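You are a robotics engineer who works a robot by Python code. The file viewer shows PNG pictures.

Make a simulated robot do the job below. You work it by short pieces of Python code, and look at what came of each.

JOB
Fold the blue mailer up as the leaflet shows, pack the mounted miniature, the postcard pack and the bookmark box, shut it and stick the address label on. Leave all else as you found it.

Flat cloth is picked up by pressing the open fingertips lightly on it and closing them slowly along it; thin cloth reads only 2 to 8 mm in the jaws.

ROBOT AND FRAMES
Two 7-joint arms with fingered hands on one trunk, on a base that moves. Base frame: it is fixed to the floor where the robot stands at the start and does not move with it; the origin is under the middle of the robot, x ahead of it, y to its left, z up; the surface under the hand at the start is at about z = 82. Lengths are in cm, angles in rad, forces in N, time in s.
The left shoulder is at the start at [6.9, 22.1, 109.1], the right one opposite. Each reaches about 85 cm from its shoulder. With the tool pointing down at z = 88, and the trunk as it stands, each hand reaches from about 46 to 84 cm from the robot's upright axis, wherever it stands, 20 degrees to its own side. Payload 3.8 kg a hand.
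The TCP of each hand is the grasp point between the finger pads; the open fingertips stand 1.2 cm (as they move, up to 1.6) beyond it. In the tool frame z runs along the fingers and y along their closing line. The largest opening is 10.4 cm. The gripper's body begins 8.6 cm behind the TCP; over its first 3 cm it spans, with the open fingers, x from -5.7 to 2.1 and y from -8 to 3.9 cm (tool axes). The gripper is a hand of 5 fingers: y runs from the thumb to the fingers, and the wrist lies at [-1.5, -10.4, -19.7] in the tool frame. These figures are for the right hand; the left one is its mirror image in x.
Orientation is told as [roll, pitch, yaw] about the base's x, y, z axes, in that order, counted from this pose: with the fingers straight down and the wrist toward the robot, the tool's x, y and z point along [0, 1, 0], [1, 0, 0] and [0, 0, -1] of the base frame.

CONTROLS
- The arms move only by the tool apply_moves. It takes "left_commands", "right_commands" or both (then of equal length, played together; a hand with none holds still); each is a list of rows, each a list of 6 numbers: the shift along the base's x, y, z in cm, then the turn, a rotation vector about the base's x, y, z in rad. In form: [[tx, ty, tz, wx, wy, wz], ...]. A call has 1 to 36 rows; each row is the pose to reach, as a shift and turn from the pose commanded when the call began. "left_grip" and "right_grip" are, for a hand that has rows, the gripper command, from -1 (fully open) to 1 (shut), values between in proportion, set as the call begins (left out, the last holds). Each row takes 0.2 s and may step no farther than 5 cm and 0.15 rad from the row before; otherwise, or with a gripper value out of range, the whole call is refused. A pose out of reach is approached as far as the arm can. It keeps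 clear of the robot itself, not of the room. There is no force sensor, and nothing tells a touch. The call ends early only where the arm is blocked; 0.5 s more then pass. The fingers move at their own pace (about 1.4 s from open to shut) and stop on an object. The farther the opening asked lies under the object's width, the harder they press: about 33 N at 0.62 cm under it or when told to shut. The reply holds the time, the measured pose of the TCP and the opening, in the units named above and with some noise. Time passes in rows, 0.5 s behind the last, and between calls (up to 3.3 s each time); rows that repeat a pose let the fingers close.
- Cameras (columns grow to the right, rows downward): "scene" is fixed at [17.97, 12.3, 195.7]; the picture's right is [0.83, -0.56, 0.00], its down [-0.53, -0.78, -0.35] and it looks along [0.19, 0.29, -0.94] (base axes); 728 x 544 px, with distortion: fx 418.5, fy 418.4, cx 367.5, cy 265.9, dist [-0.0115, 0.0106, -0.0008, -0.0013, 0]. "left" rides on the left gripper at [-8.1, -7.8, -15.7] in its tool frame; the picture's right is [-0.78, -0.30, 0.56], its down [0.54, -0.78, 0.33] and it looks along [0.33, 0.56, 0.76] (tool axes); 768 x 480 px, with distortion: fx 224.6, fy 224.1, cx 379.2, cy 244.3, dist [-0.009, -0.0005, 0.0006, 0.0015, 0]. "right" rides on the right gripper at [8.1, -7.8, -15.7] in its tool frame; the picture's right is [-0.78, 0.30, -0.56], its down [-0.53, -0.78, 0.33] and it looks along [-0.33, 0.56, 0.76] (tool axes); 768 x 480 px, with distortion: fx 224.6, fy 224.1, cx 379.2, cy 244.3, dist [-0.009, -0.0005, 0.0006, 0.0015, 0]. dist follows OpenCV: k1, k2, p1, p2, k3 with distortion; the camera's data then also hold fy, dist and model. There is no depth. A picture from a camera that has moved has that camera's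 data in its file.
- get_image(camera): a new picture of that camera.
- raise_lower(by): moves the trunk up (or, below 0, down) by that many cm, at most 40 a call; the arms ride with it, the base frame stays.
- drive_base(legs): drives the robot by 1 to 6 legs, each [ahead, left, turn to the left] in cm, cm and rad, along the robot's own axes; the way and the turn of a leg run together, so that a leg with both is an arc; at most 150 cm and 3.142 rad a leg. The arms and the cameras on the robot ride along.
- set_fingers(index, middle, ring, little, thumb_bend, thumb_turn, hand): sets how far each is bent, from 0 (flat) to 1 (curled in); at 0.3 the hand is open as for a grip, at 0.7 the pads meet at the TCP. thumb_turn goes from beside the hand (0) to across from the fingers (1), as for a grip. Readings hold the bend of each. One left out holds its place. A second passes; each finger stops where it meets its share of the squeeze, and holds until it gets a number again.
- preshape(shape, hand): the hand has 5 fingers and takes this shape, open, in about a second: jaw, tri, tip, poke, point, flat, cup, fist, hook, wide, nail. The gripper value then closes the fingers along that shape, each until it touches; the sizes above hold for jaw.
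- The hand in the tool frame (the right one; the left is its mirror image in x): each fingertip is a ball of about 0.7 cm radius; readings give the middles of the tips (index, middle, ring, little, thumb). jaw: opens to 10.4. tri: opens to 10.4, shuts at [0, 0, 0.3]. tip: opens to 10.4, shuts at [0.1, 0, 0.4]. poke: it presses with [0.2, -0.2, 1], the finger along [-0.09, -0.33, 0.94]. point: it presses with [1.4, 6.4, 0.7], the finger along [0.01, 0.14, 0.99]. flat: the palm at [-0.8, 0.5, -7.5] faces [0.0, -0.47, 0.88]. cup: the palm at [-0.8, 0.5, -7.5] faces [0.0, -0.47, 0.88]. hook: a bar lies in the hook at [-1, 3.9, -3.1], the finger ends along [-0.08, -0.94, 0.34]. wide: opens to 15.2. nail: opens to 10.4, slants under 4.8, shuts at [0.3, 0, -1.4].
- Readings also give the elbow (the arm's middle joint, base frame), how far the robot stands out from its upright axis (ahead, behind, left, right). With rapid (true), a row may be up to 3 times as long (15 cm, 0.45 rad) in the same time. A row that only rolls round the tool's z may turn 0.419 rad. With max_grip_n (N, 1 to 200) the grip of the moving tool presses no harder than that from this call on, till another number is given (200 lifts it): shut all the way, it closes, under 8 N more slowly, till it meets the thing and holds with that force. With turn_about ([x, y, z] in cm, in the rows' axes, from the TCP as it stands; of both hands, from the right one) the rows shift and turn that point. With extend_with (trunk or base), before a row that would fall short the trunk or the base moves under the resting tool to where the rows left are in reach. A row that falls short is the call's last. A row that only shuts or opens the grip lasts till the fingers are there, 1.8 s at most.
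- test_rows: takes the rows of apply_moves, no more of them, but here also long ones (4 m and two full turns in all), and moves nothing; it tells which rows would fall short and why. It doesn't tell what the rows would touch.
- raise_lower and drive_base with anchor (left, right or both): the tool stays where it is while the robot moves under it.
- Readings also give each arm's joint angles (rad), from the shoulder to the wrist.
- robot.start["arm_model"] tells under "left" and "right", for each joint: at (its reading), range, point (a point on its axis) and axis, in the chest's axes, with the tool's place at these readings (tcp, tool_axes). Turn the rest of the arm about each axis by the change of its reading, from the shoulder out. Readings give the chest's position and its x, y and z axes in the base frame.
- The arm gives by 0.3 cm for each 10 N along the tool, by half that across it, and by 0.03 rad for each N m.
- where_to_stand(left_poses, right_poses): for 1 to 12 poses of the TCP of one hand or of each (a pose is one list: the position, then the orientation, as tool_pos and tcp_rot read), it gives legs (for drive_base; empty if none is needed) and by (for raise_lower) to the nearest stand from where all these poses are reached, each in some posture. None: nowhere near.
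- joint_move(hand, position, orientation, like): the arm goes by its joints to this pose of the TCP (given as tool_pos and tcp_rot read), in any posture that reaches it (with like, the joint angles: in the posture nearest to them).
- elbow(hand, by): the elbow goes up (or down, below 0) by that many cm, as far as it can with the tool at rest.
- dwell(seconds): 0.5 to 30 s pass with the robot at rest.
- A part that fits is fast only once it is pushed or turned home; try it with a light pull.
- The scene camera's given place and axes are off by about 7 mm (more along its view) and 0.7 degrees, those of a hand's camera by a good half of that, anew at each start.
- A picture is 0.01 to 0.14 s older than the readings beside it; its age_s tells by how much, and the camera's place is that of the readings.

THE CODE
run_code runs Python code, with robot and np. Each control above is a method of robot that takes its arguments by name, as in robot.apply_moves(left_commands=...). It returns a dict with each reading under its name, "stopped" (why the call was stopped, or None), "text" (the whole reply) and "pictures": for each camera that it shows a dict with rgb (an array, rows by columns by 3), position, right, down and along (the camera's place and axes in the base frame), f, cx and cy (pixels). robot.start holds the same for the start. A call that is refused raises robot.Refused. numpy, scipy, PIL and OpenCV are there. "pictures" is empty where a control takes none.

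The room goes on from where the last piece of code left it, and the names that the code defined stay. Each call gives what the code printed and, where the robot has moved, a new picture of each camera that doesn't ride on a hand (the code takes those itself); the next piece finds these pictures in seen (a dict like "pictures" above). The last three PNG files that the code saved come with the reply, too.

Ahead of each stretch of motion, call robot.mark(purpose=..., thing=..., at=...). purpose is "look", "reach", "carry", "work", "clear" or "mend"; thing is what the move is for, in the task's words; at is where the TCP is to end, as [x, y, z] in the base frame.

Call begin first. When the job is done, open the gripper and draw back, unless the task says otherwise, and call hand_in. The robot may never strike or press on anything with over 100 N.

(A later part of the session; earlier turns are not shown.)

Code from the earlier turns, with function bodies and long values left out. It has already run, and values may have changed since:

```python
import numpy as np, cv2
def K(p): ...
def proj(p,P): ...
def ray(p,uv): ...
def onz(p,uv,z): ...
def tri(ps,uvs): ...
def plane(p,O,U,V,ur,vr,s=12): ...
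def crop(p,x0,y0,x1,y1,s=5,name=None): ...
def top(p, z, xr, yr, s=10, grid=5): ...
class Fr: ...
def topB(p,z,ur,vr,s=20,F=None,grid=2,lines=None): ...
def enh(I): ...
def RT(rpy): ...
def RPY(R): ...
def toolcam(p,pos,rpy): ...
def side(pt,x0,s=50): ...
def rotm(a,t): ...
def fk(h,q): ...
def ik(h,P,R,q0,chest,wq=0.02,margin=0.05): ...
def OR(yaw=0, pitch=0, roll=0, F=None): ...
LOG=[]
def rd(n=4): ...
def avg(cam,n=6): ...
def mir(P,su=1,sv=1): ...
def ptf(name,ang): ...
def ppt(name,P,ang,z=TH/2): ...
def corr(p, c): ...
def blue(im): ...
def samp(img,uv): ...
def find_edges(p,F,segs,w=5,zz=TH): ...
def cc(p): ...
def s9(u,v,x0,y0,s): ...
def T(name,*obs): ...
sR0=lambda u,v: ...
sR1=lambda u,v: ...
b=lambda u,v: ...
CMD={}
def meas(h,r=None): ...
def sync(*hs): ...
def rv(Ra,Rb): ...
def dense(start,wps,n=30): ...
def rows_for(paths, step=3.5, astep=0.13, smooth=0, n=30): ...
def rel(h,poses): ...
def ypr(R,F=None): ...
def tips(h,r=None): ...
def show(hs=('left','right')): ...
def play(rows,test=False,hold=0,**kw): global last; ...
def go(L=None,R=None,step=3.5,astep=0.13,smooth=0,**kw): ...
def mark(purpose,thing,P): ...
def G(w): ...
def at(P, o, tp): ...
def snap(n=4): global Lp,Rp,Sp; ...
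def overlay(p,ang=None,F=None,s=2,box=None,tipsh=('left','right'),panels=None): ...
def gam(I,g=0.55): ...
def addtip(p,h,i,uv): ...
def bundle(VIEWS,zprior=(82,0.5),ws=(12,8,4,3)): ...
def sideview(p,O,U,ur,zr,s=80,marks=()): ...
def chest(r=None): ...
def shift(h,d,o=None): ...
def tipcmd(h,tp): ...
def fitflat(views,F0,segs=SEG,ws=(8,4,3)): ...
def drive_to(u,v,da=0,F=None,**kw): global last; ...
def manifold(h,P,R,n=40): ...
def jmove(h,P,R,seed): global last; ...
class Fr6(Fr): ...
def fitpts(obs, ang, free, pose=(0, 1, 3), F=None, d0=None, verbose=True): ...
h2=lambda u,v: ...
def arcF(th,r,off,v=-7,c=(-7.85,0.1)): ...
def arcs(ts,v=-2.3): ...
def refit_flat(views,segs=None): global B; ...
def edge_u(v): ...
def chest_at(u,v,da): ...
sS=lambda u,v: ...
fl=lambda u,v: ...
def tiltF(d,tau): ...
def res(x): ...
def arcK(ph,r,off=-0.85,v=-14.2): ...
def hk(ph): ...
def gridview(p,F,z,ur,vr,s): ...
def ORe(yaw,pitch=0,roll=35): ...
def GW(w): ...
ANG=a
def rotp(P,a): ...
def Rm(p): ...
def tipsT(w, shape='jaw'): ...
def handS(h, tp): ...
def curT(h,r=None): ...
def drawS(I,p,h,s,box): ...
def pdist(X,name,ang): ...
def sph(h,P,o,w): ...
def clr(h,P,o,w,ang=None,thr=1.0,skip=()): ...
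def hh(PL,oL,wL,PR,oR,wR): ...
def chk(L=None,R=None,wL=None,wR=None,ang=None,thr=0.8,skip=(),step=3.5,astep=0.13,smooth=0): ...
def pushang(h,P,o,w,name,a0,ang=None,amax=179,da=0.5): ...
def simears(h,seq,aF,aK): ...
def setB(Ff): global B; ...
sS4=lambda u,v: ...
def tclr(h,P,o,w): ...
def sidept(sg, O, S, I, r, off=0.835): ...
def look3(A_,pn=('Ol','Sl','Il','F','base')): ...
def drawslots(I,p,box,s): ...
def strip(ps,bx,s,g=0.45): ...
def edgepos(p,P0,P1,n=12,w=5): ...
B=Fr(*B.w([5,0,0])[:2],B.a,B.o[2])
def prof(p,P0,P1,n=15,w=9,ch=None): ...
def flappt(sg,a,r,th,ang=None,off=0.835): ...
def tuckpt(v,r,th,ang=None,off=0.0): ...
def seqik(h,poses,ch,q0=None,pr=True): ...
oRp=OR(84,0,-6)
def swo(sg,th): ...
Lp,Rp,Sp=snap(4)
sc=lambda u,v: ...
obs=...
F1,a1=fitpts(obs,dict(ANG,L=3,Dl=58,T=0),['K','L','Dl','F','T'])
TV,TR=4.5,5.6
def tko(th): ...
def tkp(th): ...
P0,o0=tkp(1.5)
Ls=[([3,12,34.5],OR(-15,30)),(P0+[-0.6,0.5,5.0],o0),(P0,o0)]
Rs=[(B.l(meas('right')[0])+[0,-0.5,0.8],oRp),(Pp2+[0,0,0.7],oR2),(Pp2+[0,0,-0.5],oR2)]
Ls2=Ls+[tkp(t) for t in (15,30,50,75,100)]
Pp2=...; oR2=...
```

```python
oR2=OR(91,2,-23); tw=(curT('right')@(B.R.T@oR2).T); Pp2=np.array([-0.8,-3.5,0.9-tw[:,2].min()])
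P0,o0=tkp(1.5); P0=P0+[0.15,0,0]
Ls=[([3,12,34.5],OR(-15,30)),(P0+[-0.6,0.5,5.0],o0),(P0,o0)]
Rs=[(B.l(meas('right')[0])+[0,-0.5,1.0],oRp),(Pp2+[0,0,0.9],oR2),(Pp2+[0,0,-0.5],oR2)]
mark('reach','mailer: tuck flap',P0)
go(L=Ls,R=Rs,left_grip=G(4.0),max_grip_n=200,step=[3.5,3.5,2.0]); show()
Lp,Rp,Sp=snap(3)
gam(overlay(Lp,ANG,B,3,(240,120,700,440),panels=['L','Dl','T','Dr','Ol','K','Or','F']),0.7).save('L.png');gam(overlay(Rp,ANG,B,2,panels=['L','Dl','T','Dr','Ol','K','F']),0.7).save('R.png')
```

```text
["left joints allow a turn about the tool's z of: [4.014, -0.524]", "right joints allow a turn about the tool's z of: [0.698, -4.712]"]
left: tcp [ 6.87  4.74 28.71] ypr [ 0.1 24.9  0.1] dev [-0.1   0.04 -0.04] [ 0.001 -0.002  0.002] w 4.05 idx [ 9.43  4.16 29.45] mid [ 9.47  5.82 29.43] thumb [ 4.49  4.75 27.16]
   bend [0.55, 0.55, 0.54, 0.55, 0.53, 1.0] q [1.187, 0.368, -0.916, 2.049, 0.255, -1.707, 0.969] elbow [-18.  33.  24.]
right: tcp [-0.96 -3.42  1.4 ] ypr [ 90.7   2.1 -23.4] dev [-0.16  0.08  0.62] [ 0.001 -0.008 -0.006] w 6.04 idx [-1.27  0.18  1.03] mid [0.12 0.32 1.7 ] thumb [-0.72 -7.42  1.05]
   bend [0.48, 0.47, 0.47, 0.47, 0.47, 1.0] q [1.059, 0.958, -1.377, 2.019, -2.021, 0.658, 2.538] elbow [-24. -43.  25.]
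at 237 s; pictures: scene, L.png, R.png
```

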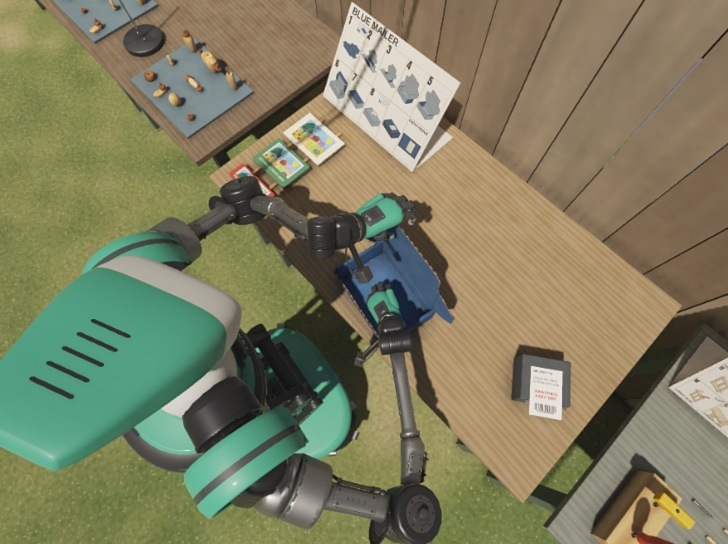

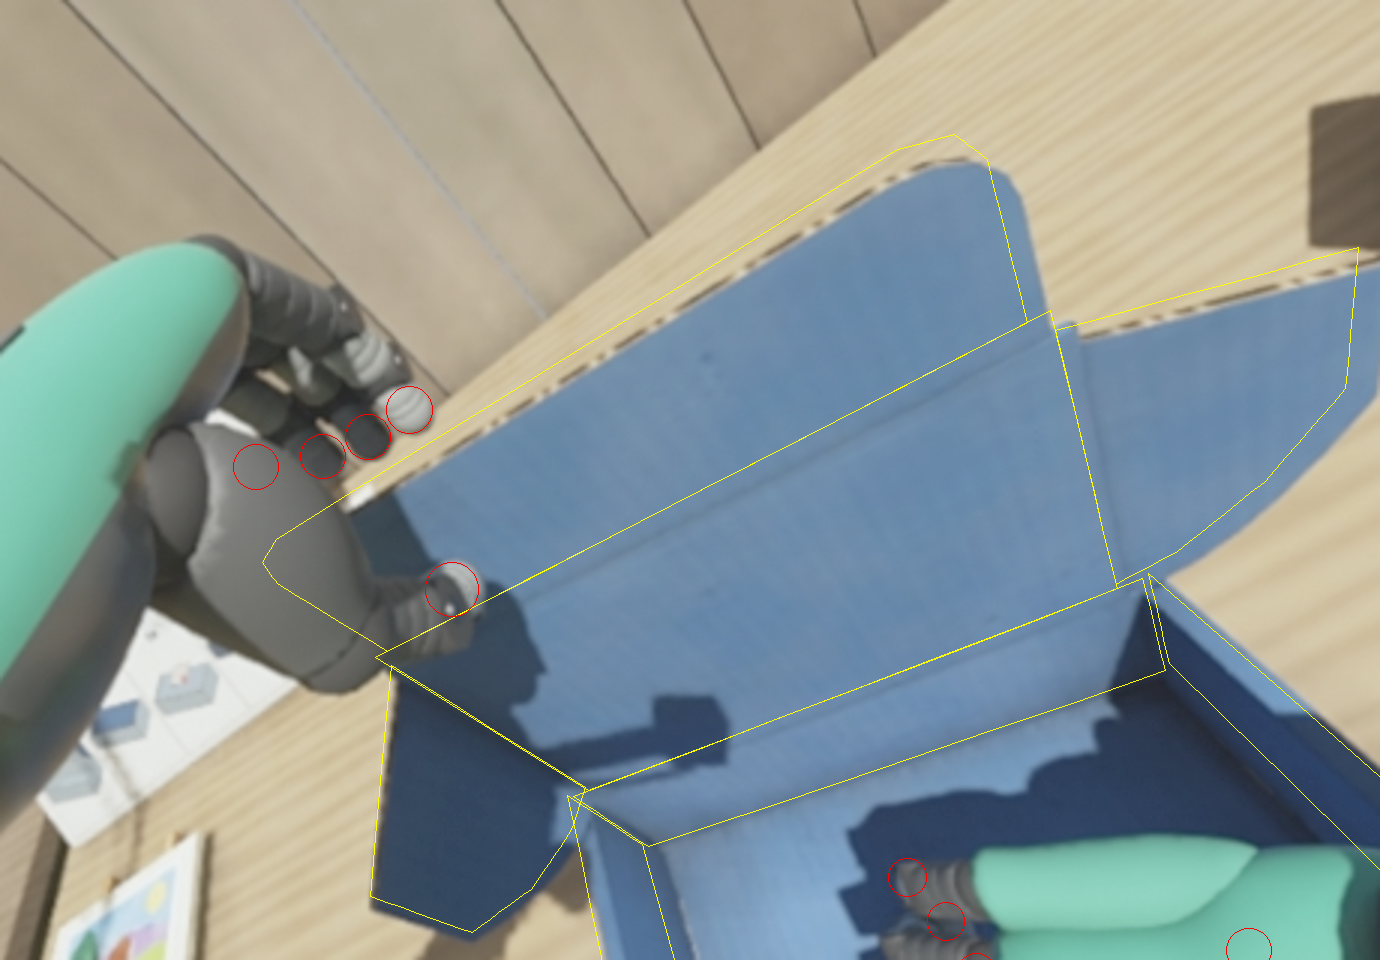

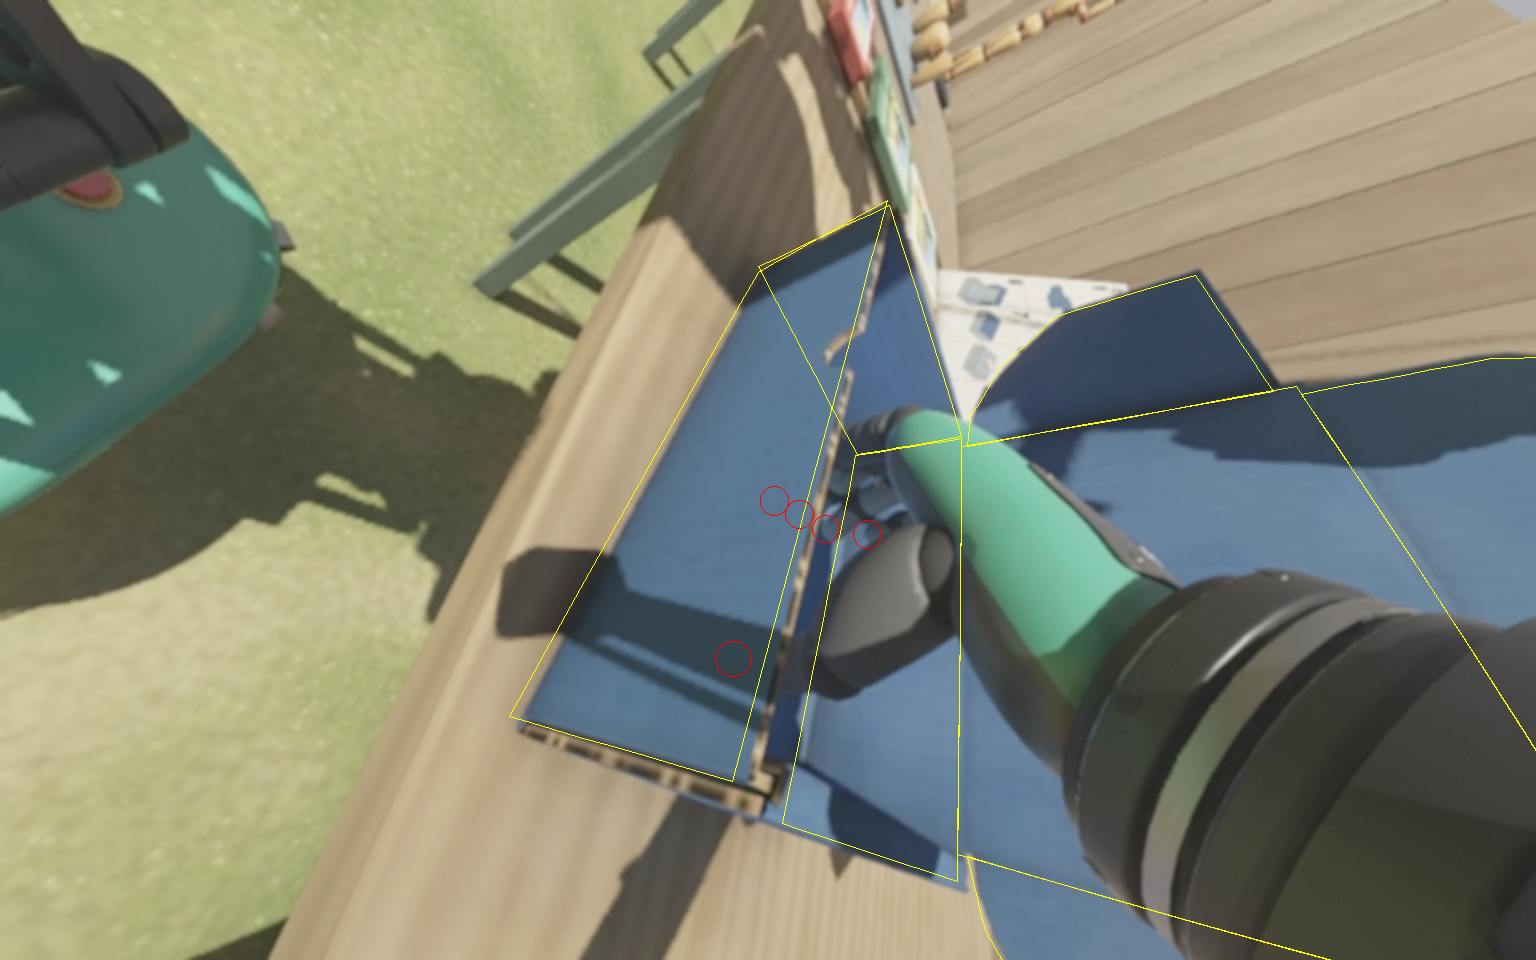

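```python
TR=5.15
P0,o0=tkp(1.5); P0=P0+[0.1,0,0]
mark('work','mailer: tuck flap',tkp(100)[0])
go(L=[(P0,o0)],left_grip=1,hold=8); show(('left',))
go(L=[tkp(t) for t in (10,20,30,40,52)],step=0.55); show()
Lp,Rp,Sp=snap(3)
an=dict(ANG,T=45,L=6)
gam(overlay(Lp,an,B,2,panels=['L','Dl','T','Dr','Ol','K','Or','F']),0.7).save('L.png');gam(overlay(Rp,an,B,2,panels=['L','Dl','T','Dr','Ol','K','F']),0.7).save('R.png')
```

```text
["left joints allow a turn about the tool's z of: [4.014, -0.524]"]
left: tcp [ 6.81  4.67 28.38] ypr [-0.4 24.5  0.1] dev [-0.14 -0.03  0.08] [ 0.002  0.006 -0.006] w 0.01 idx [ 7.1   4.1  28.32] mid [ 7.19  5.48 28.2 ] thumb [ 5.94  4.67 27.82]
   bend [0.72, 0.71, 0.71, 0.71, 0.67, 1.0] q [1.178, 0.374, -0.918, 2.051, 0.258, -1.698, 0.963] elbow [-19.  33.  24.]
["left joints allow a turn about the tool's z of: [5.411, -1.396]"]
left: tcp [ 1.65  4.6  26.69] ypr [-0.8 53.3  0.5] dev [-0.34 -0.1   0.84] [ 0.005 -0.012 -0.006] w 0.01 idx [ 2.07  3.9  26.64] mid [ 2.    5.62 26.64] thumb [ 1.23  4.59 25.83]
   bend [0.71, 0.71, 0.71, 0.71, 0.67, 1.0] q [1.004, 0.574, -1.236, 2.354, -0.447, -1.545, 1.234] elbow [-23.  38.  21.]
right: tcp [-1.01 -3.51  1.42] ypr [ 91.    1.8 -23.5] dev [-0.21 -0.01  0.64] [-0.003 -0.01  -0.   ] w 5.98 idx [-1.46  0.27  0.95] mid [0.04 0.24 1.71] thumb [-0.84 -7.35  1.04]
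   bend [0.47, 0.47, 0.47, 0.47, 0.47, 1.0] q [1.061, 0.958, -1.377, 2.011, -2.007, 0.658, 2.52] elbow [-24. -42.  25.]
at 243 s; pictures: scene, L.png, R.png
```

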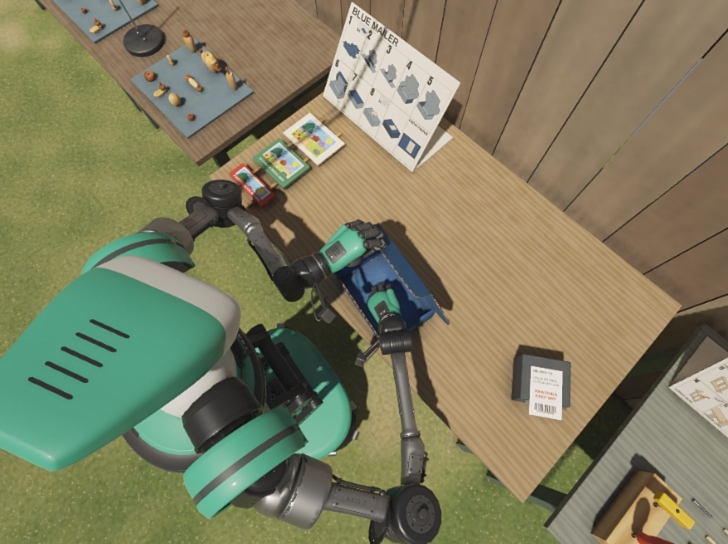

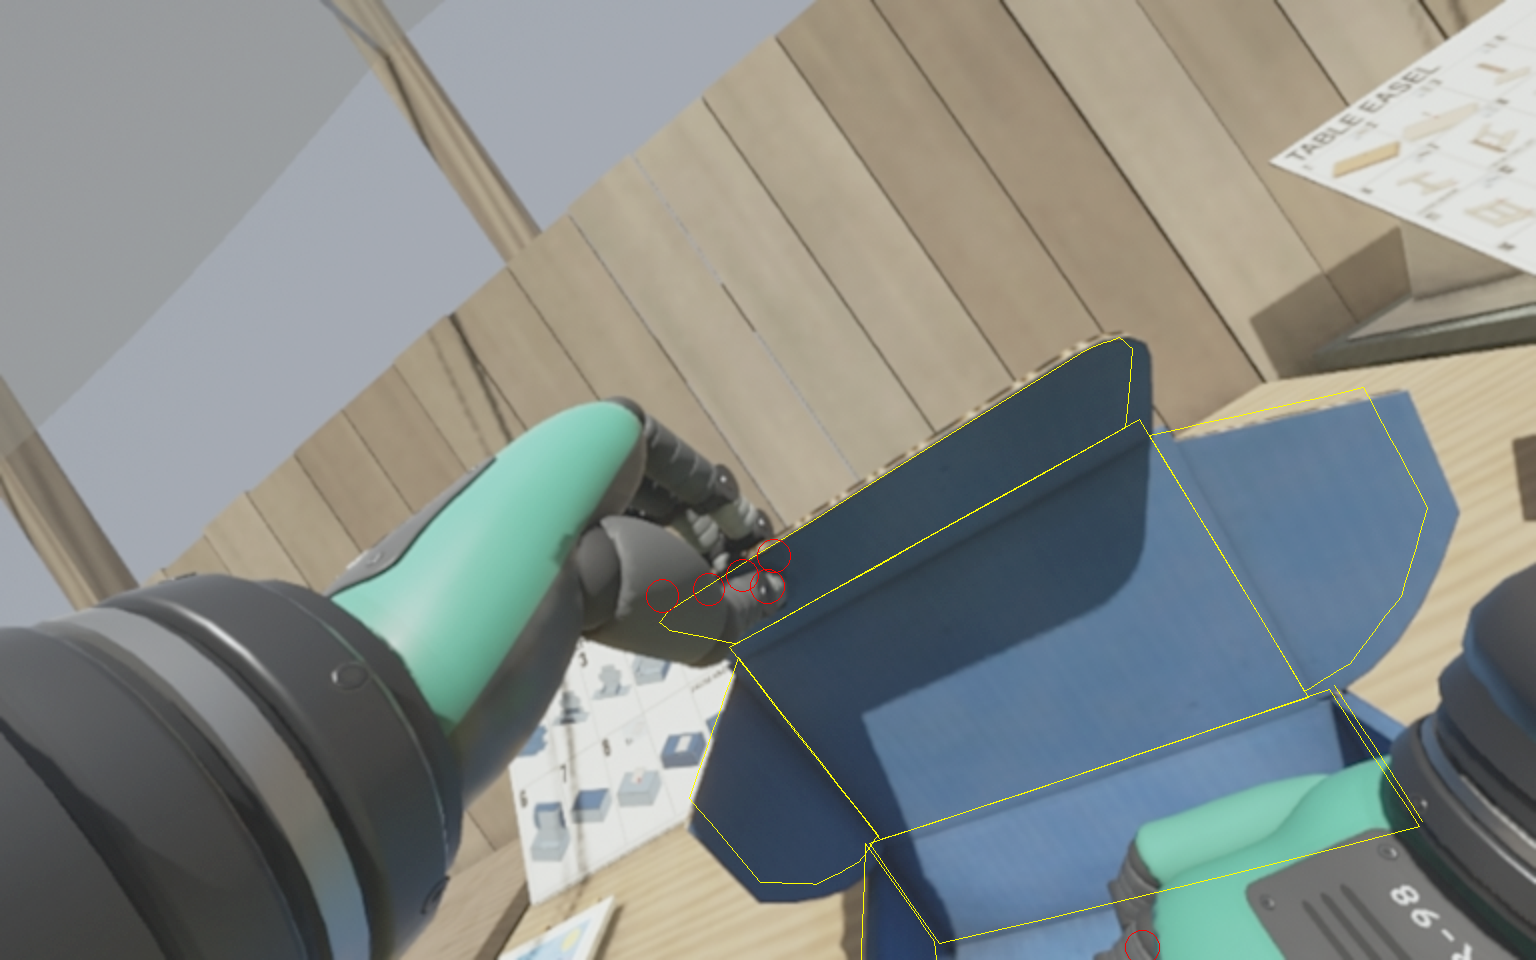

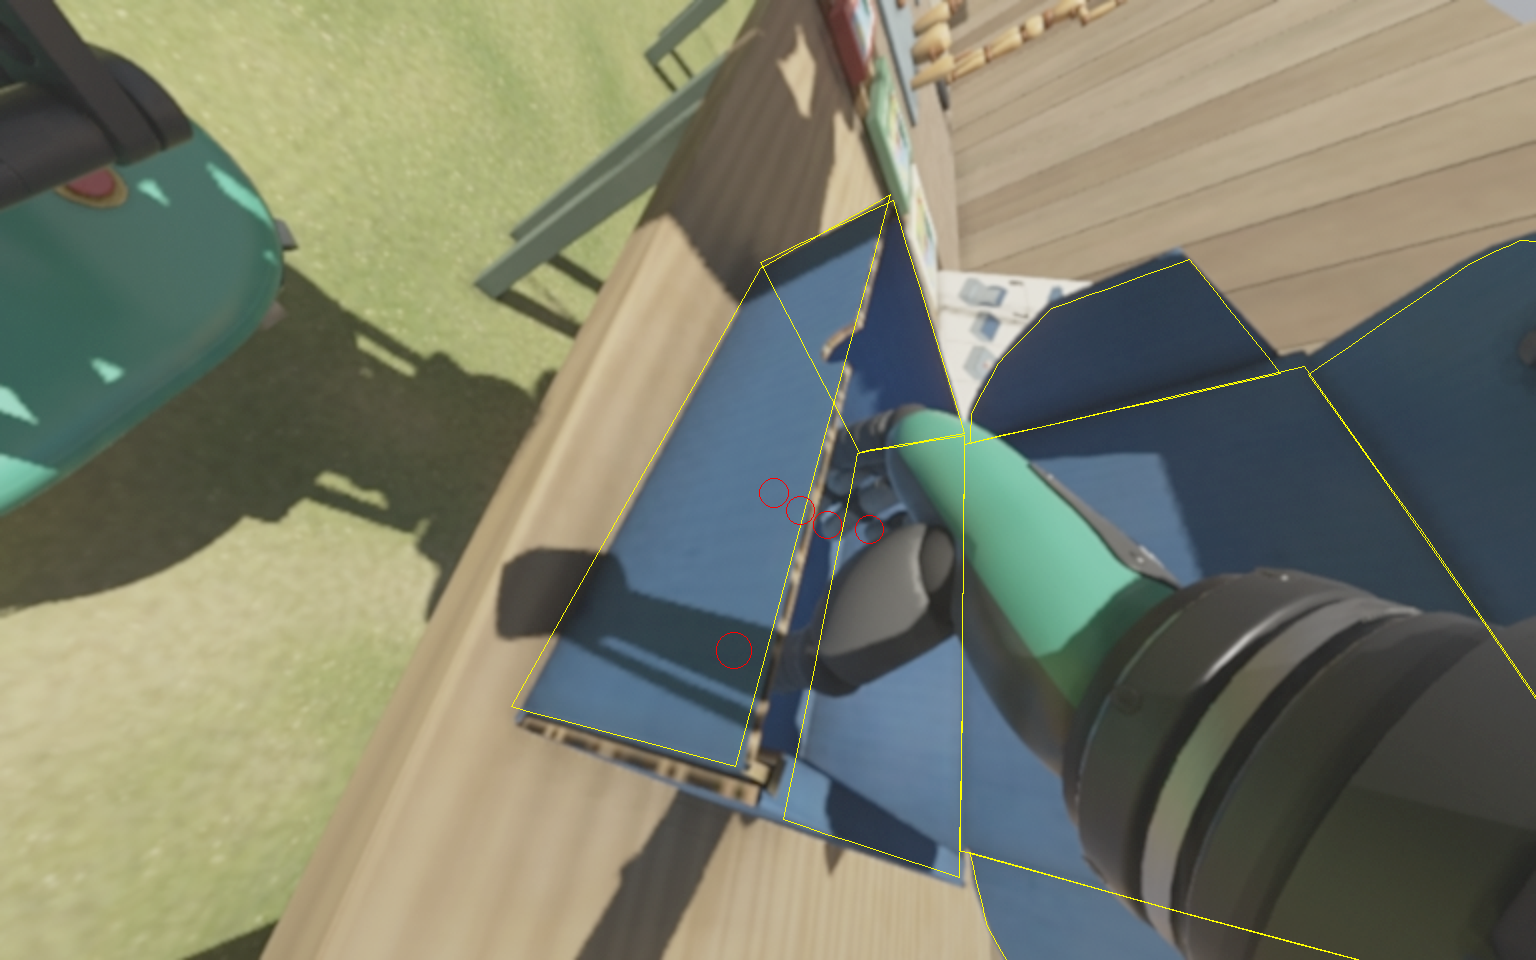

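```python
def tko(th): return OR(0,min(78,24+0.55*th),0)
Ls=[tkp(t) for t in (65,78,91,103)]
print(hh(*Ls[-1],0.3,B.l(meas('right')[0]),meas('right')[1],curT('right')))
go(L=Ls,step=0.7); show()
Lp,Rp,Sp=snap(3)
an=dict(ANG,T=97,L=6)
gam(overlay(Lp,an,B,2,panels=['L','Dl','T','Dr','Ol','K','Or','F']),0.7).save('L.png');gam(overlay(Rp,an,B,2,panels=['L','Dl','T','Dr','Ol','K','F']),0.7).save('R.png');gam(overlay(Sp,an,B,5,(310,160,490,360),panels=['L','Dl','T','Dr','Ol','Or','F']),0.7).save('S.png')
```

```text
(np.float64(5.6), 'cam', 'cam')
["left joints allow a turn about the tool's z of: [5.411, -2.269]"]
left: tcp [ 1.    4.58 22.15] ypr [-0.7 79.3  0.4] dev [-0.34 -0.12  0.82] [ 0.001 -0.023 -0.005] w 0.01 idx [ 1.28  4.06 22.37] mid [ 1.42  5.69 22.32] thumb [ 1.15  4.52 21.14]
   bend [0.72, 0.71, 0.72, 0.71, 0.68, 1.0] q [0.899, 0.616, -1.538, 2.129, -1.22, -1.47, 1.642] elbow [-26.  38.  18.]
right: tcp [-0.99 -3.46  1.44] ypr [ 91.    1.8 -23.5] dev [-0.19  0.04  0.66] [-0.004 -0.01  -0.001] w 5.79 idx [-1.43  0.32  0.97] mid [0.06 0.29 1.73] thumb [-0.8  -6.99  1.05]
   bend [0.47, 0.47, 0.47, 0.47, 0.49, 0.99] q [1.061, 0.956, -1.377, 2.011, -2.011, 0.66, 2.525] elbow [-24. -42.  25.]
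at 245 s; pictures: scene, L.png, R.png, S.png
```

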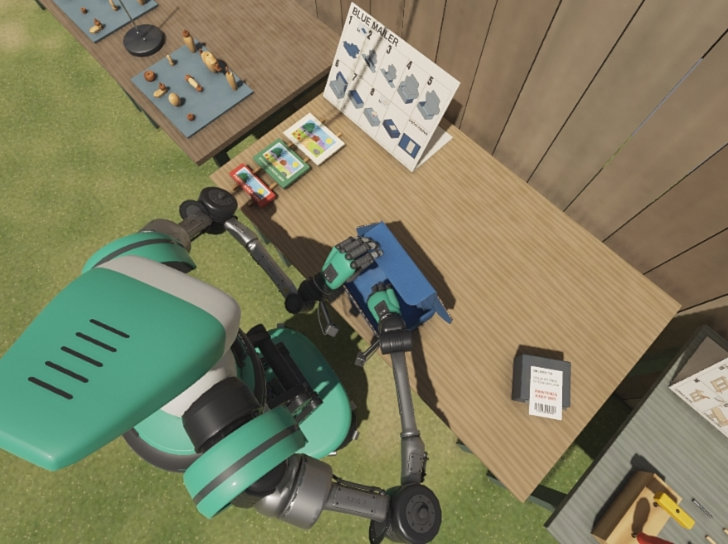

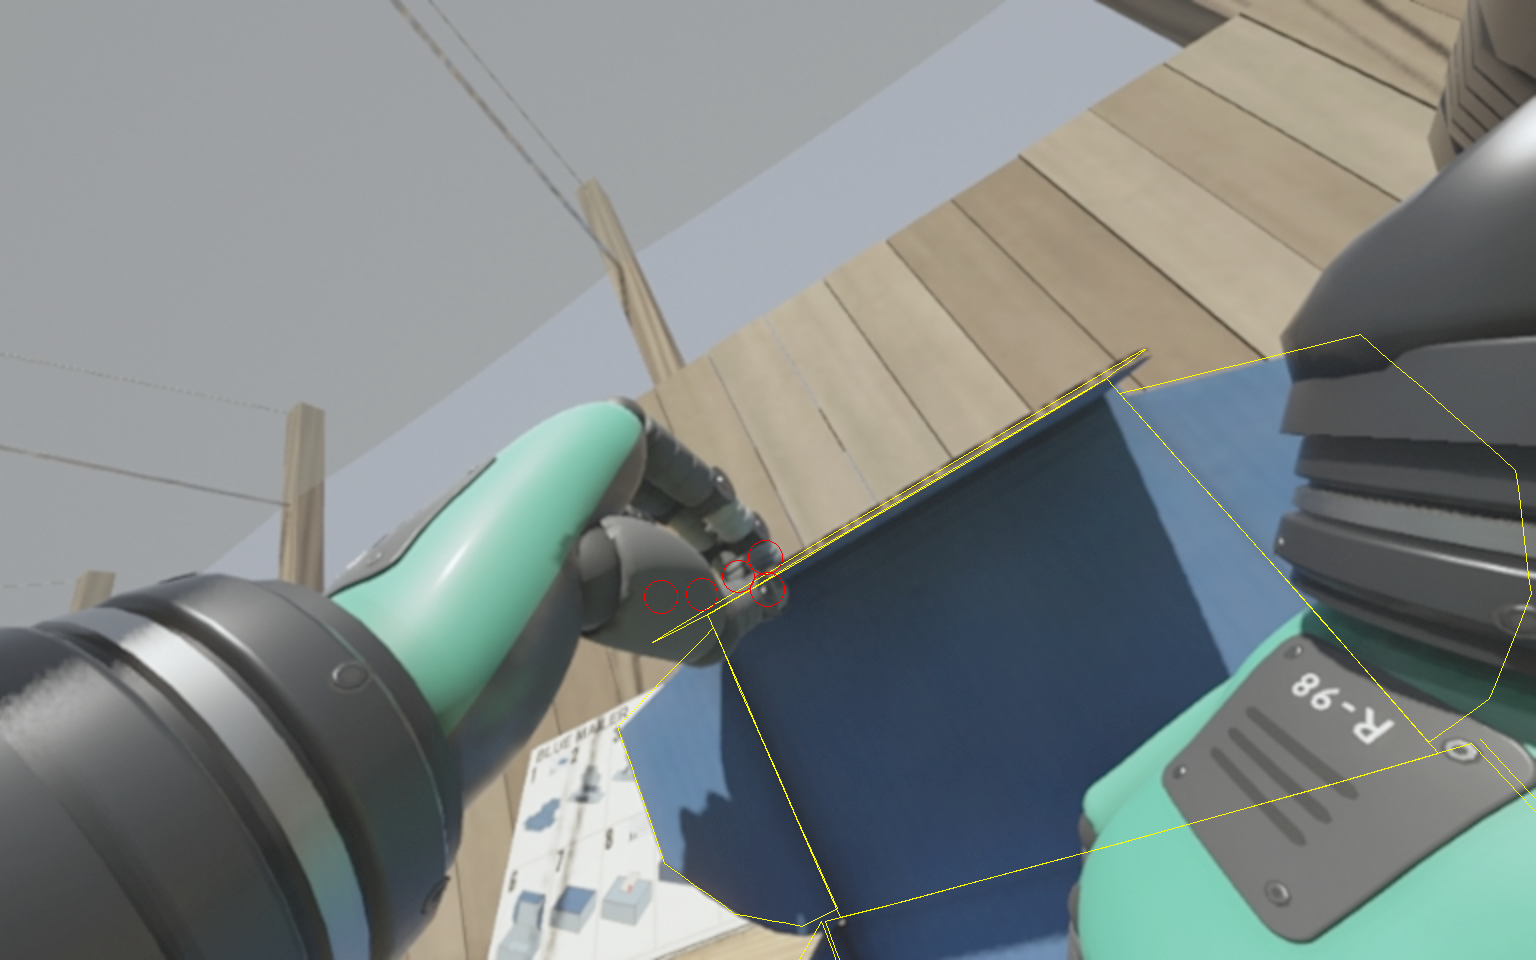

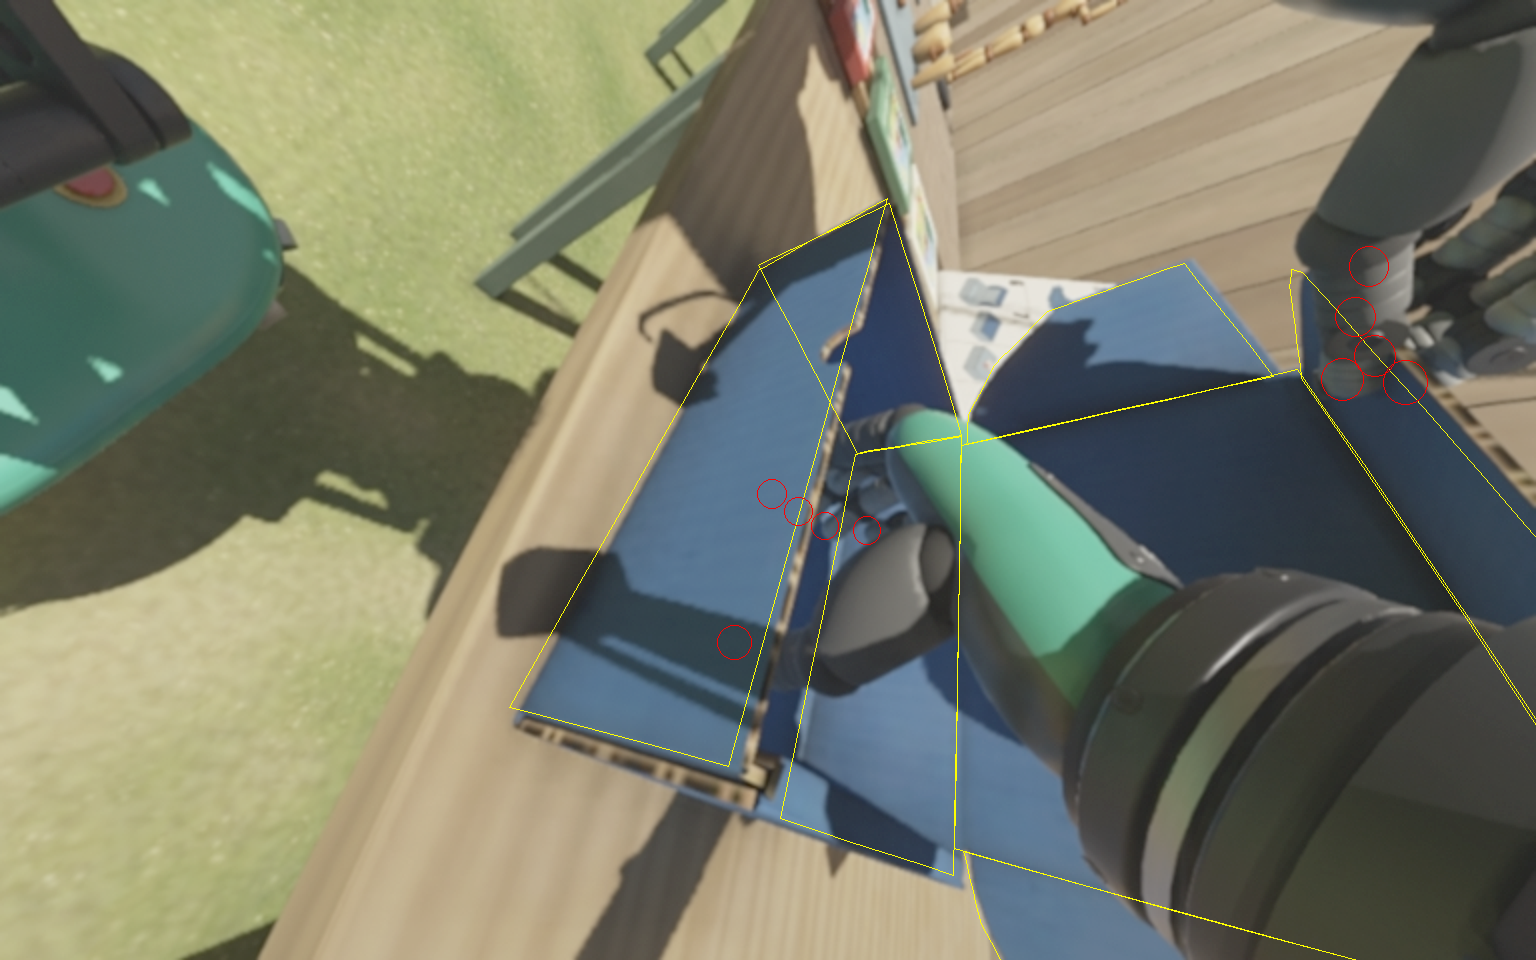

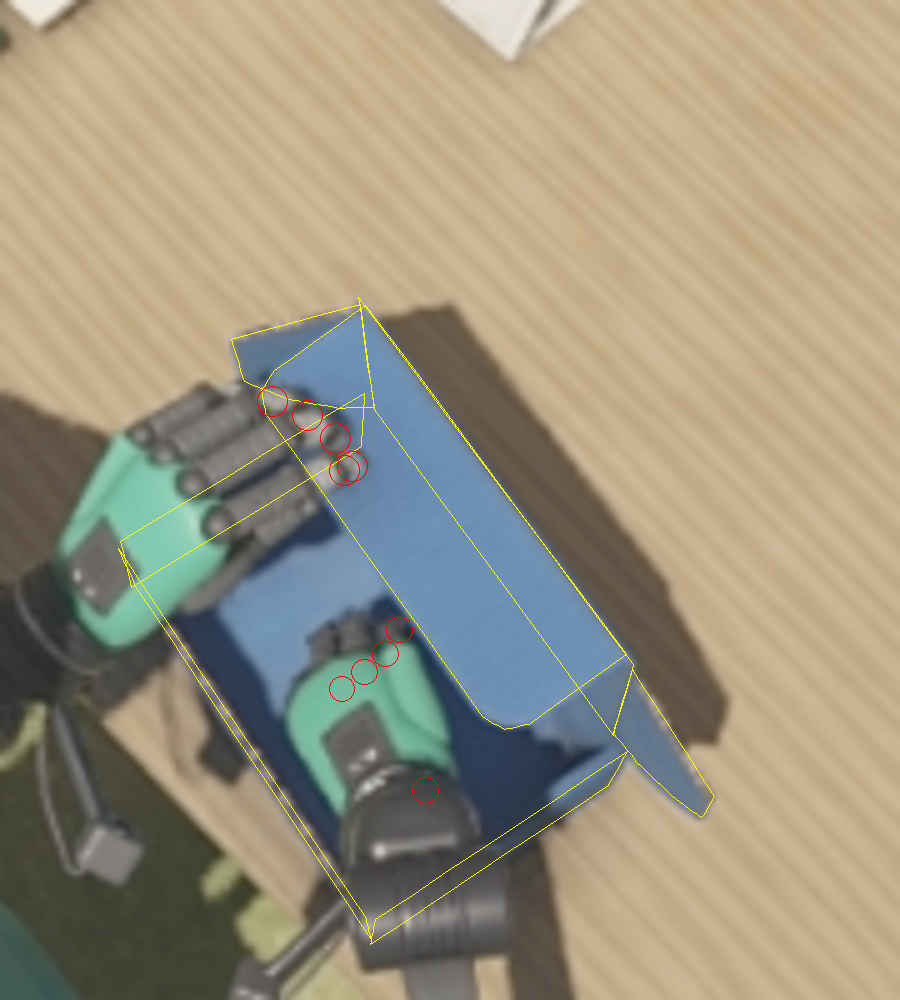

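```python
ANG.update(T=60,L=3)
oLp=OR(-42,0,6); PpL=np.array([-1.5,-4.0,1.35])
Pr=B.l(CMD['right'][0])
Ls=[tkp(80),(tkp(62)[0]+[-0.8,0,0],OR(0,62)),([-3.5,6,24.5],OR(-5,55)),([-5,6,21],OR(-15,38)),([-4.5,4,16],OR(-28,20)),([-3,0,11.5],OR(-38,6,3))]
Rs=[(Pr,oR2),(Pr+[0,0,0.7],oR2),(Pr+[-0.3,-0.5,5],OR(91,3,-20)),([-2,-7,11.5],OR(88,12,-14)),([-2,-14,14],OR(80,30,-6)),([0,-21,15],OR(72,46,0))]
chk(L=Ls,R=Rs,wL=lambda i:min(6,0.3+1.5*i),ang=lambda i:dict(ANG,T=max(60,95-12*(i+1))),thr=1.0,step=[1.3,1.3,3,3.5,3.5,3.5])
go(L=Ls,R=Rs,test=True,step=[1.3,1.3,3,3.5,3.5,3.5]);
print(clr('left',PpL,oLp,6.0,dict(ANG,L=16,Dr=40),2.0))
```

```text
0 L[ 1.1  4.7 22.5]  ['T:IDXtip -0.74']  R[-0.8 -3.5  0.8]  ['base:IDXtip -0.55', 'z:IDXtip -0.27']   
 1 L[ 0.8  4.7 23.7]  ['T:MIDtip -0.28']  R[-0.8 -3.5  1. ]  ['base:IDXtip -0.39', 'z:IDXtip -0.10']   
 2 L[ 0.6  4.7 24.9]  ['T:MIDtip 0.27']  R[-0.8 -3.5  1.5]  ['base:IDXtip 0.13', 'z:IDXtip 0.41']   
 3 L[-2.   5.5 24.7]  ['T:MIDtip 0.56']  R[-1.  -3.8  4.2]  []   
 4 L[-3.7  6.  24. ] IK2.0 []  R[-1.2 -4.5  6.7]  []   
 5 L[-4.3  6.  22.7] IK2.8 []  R[-1.6 -5.5  8.7]  []   
 6 L[-4.8  6.  21.5] IK3.3 []  R[-1.9 -6.6 10.7]  []   
 7 L[-4.9  5.6 20. ] IK2.6 []  R[-2.  -8.4 12. ]  []   
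 8 L[-4.7  5.  18.4] IK1.3 []  R[ -2.  -10.6  12.8]  []   
 9 L[-4.6  4.3 16.9]  []  R[ -2.  -12.8  13.6]  []   
10 L[-4.2  3.3 15.2]  []  R[ -1.6 -15.3  14.2]  []   
11 L[-3.6  1.6 13.3]  []  R[ -0.8 -18.1  14.6]  []   
12 L[-3.  -0.  11.5]  []  R[  0. -21.  15.]  []   
left [ 1.2   0.63 -1.3   2.13  0.71 -1.21  0.74]
right [ 0.42  1.43 -0.65  1.75 -0.13  0.91  1.3 ]
13 rows: left hand would fall short: row 5, 6, 7, 8, 9, 10, 11 (row 5: joint 4 at its end (1 is at the shoulder); short by 0.9 cm and 0.052 rad; another posture of the arm reaches the last pose; with extend_with the robot looks for a place from which the rows are in reach)
left fingertips at the last pose, as now bent (base frame): [[35.6, 37.5, 93.4], [36.8, 38.7, 93.3], [37.7, 40.1, 93.9], [38.6, 41.1, 95.2], [35.0, 38.6, 93.2]]
right fingertips at the last pose, as now bent (base frame): [[38.8, 19.8, 99.5], [40.4, 19.2, 99.5], [41.8, 18.5, 99.8], [43.1, 17.4, 100.8], [37.7, 14.7, 94.2]]
['base:IDXtip 0.06', 'F:thumb 1.42', 'K:lit 1.94', 'z:IDXtip 0.35']
at 245 s; pictures: scene
```

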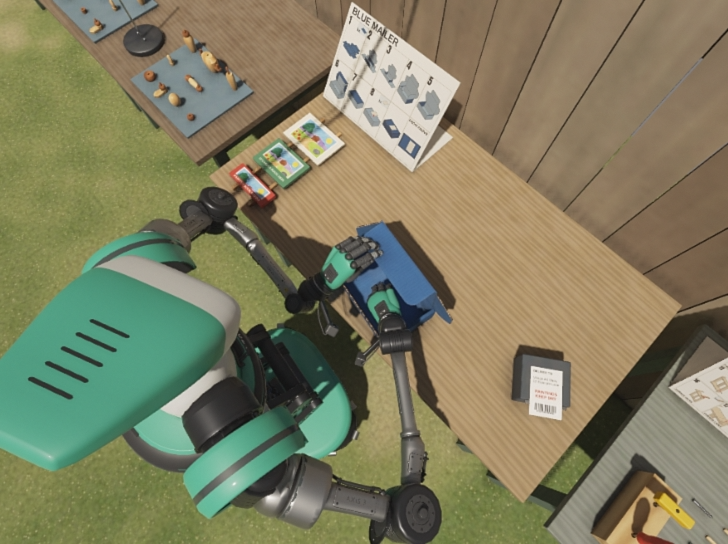

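```python
Ls=[tkp(82),(tkp(64)[0]+[-0.8,0,0],OR(2,68)),([-2.6,4.5,24.2],OR(8,68)),([-3.0,3.0,21],OR(8,58)),([-3,1,16],OR(0,38)),([-2.5,-1,11.5],OR(-18,14,2))]
Rs=[(Pr,oR2),(Pr+[0,0,1.0],oR2),(Pr+[-0.3,-0.7,6],OR(91,3,-18)),([-2,-8,11.5],OR(90,14,-12)),([-2,-15,14],OR(82,30,-6)),([0,-21,15],OR(72,46,0))]
stp=[1.3,1.3,3,3.5,3.5,3.5]
chk(L=Ls,R=Rs,wL=lambda i:min(6,0.3+1.5*i),ang=lambda i:dict(ANG,T=max(60,95-12*(i+1))),thr=1.0,step=stp)
go(L=Ls,R=Rs,test=True,step=stp);
```

```text
0 L[ 1.1  4.7 22.5]  ['T:RINGtip -0.76']  R[-0.8 -3.5  0.8]  ['base:IDXtip -0.55', 'z:IDXtip -0.27']   
 1 L[ 0.8  4.7 23.7]  ['T:MIDtip -0.32']  R[-0.8 -3.5  1.1]  ['base:IDXtip -0.23', 'z:IDXtip 0.05']   
 2 L[ 0.4  4.7 24.8]  ['T:MIDtip 0.07']  R[-0.8 -3.5  1.9]  ['base:IDXtip 0.60']   
 3 L[-1.3  4.6 24.4]  ['T:IDXtip 0.54']  R[-1.  -3.9  4.7]  []   
 4 L[-2.7  4.3 23.8]  []  R[-1.2 -4.7  7.4]  []   
 5 L[-2.9  3.5 22.1]  []  R[-1.7 -6.7  9.9]  []   
 6 L[-3.   2.8 20.4]  []  R[-2.  -8.8 11.8]  []   
 7 L[-3.   2.1 18.8]  []  R[ -2.  -11.1  12.6]  []   
 8 L[-3.   1.5 17.2]  []  R[ -2.  -13.3  13.4]  []   
 9 L[-3.   0.9 15.7]  []  R[ -1.9 -15.4  14.1]  []   
10 L[-2.9  0.4 14.7]  []  R[ -1.4 -16.8  14.3]  []   
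11 L[-2.7 -0.1 13.6]  []  R[ -0.9 -18.2  14.5]  []   
12 L[-2.6 -0.5 12.6]  []  R[ -0.5 -19.6  14.8]  []   
13 L[-2.5 -1.  11.5]  []  R[  0. -21.  15.]  []   
left [ 0.55  0.25 -0.87  2.18  0.   -1.52  0.61]
right [ 0.48  1.44 -0.72  1.75 -0.11  0.91  1.29]
14 rows: every row is in reach
left fingertips at the last pose, as now bent (base frame): [[36.3, 36.4, 93.5], [37.0, 38.0, 93.4], [37.3, 39.6, 93.9], [37.7, 40.9, 95.1], [35.4, 37.3, 93.1]]
right fingertips at the last pose, as now bent (base frame): [[38.8, 19.8, 99.5], [40.4, 19.2, 99.5], [41.8, 18.5, 99.8], [43.1, 17.4, 100.8], [37.7, 14.7, 94.2]]
at 245 s; pictures: scene
```

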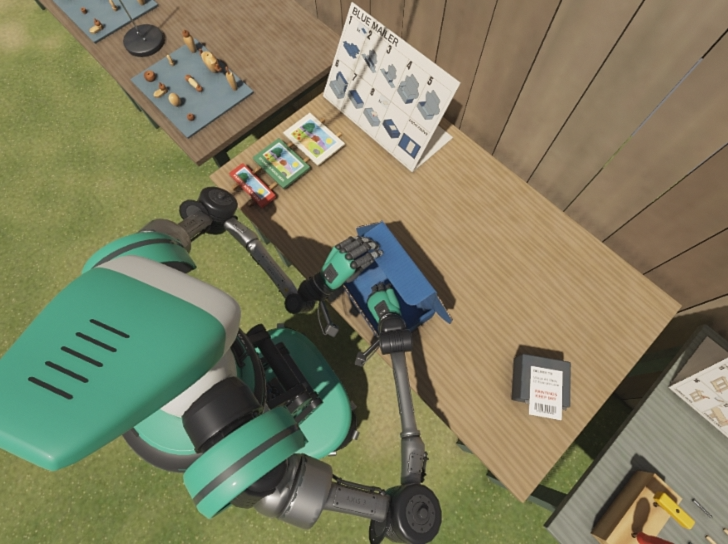

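```python
mark('clear','mailer: tuck flap',[-2.6,4.5,25])
go(L=[tkp(82),(tkp(66)[0]+[-0.5,0,0],OR(2,69))],step=0.9,left_grip=G(6.5),hold=1); show(('left',))
Ls=[([-2.8,4.5,25.0],OR(8,69)),([-3.2,3.0,21],OR(8,58)),([-3,1,16],OR(0,38)),([-2.5,-1,11.5],OR(-18,14,2))]
Rs=[(Pr+[-0.3,-0.7,4.5],OR(91,3,-19)),([-2,-7,11.5],OR(90,14,-12)),([-2,-15,14],OR(82,30,-6)),([0,-21,15],OR(72,46,0))]
mark('reach','mailer: right dust flap',[0,-21,15])
r=go(L=Ls,R=Rs,test=True,step=[2.3,3.5,3.5,3.5])
if 'every row' in r['text']:
    go(L=Ls,R=Rs,step=[2.3,3.5,3.5,3.5])
    last=robot.preshape(shape='poke',hand='right'); LOG.append(last); show()
Lp,Rp,Sp=snap(4)
an=dict(ANG)
gam(overlay(Lp,an,B,2,panels=['L','Dl','T','Dr','Ol','K','Or','F']),0.7).save('L.png');gam(overlay(Rp,an,B,2,panels=['L','Dl','T','Dr','Ol','Or','K','F']),0.7).save('R.png');gam(overlay(Sp,an,B,5,(310,180,490,380),panels=['L','Dl','T','Dr','Ol','Or','F']),0.7).save('S.png')
```

```text
["left joints allow a turn about the tool's z of: [5.76, -1.745]"]
left: tcp [ 0.64  4.64 24.58] ypr [ 2.  69.2 -0.1] dev [-0.07 -0.06 -0.03] [-0.001 -0.003 -0.002] w 6.42 idx [ 2.44  4.02 28.05] mid [ 2.34  5.75 28.13] thumb [-0.55  4.61 20.68]
   bend [0.45, 0.45, 0.45, 0.46, 0.46, 1.0] q [0.92, 0.593, -1.433, 2.272, -0.944, -1.515, 1.426] elbow [-25.  38.  18.]
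11 rows: every row is in reach
left fingertips at the last pose, as now bent (base frame): [[39.8, 35.2, 94.2], [40.3, 36.8, 94.2], [40.8, 38.4, 94.7], [41.1, 39.7, 96.0], [32.6, 38.3, 92.4]]
right fingertips at the last pose, as now bent (base frame): [[38.8, 19.8, 99.5], [40.4, 19.2, 99.5], [41.8, 18.5, 99.8], [43.1, 17.4, 100.8], [37.7, 14.7, 94.2]]
["left joints allow a turn about the tool's z of: [4.189, -1.047]", "right joints allow a turn about the tool's z of: [3.84, -5.585]"]
left: tcp [-2.64 -1.09 11.65] ypr [-17.7  14.    1.7] dev [-0.14 -0.09  0.15] [-0.004  0.002  0.003] w 6.42 idx [ 0.84 -2.9  12.15] mid [ 1.4  -1.26 12.28] thumb [-6.33  0.12 10.4 ]
   bend [0.45, 0.45, 0.45, 0.45, 0.46, 1.0] q [0.841, 0.436, -1.115, 2.192, 0.173, -1.504, 0.923] elbow [-25.  34.  16.]
right: tcp [ -0.12 -21.02  14.88] ypr [72.3 46.  -0.1] dev [-0.12 -0.02 -0.12] [-0.    -0.001  0.005] w 0.03 idx [ -0.1  -20.35  14.95] mid [ -0.28 -24.62  17.71] thumb [ -2.08 -23.25  17.72]
   bend [0.69, 0.92, 0.92, 0.91, 1.0, 0.91] q [0.721, 1.47, -0.991, 1.761, -0.044, 0.909, 1.225] elbow [-35. -50.  33.]
at 252 s; pictures: scene, L.png, R.png, S.png
```

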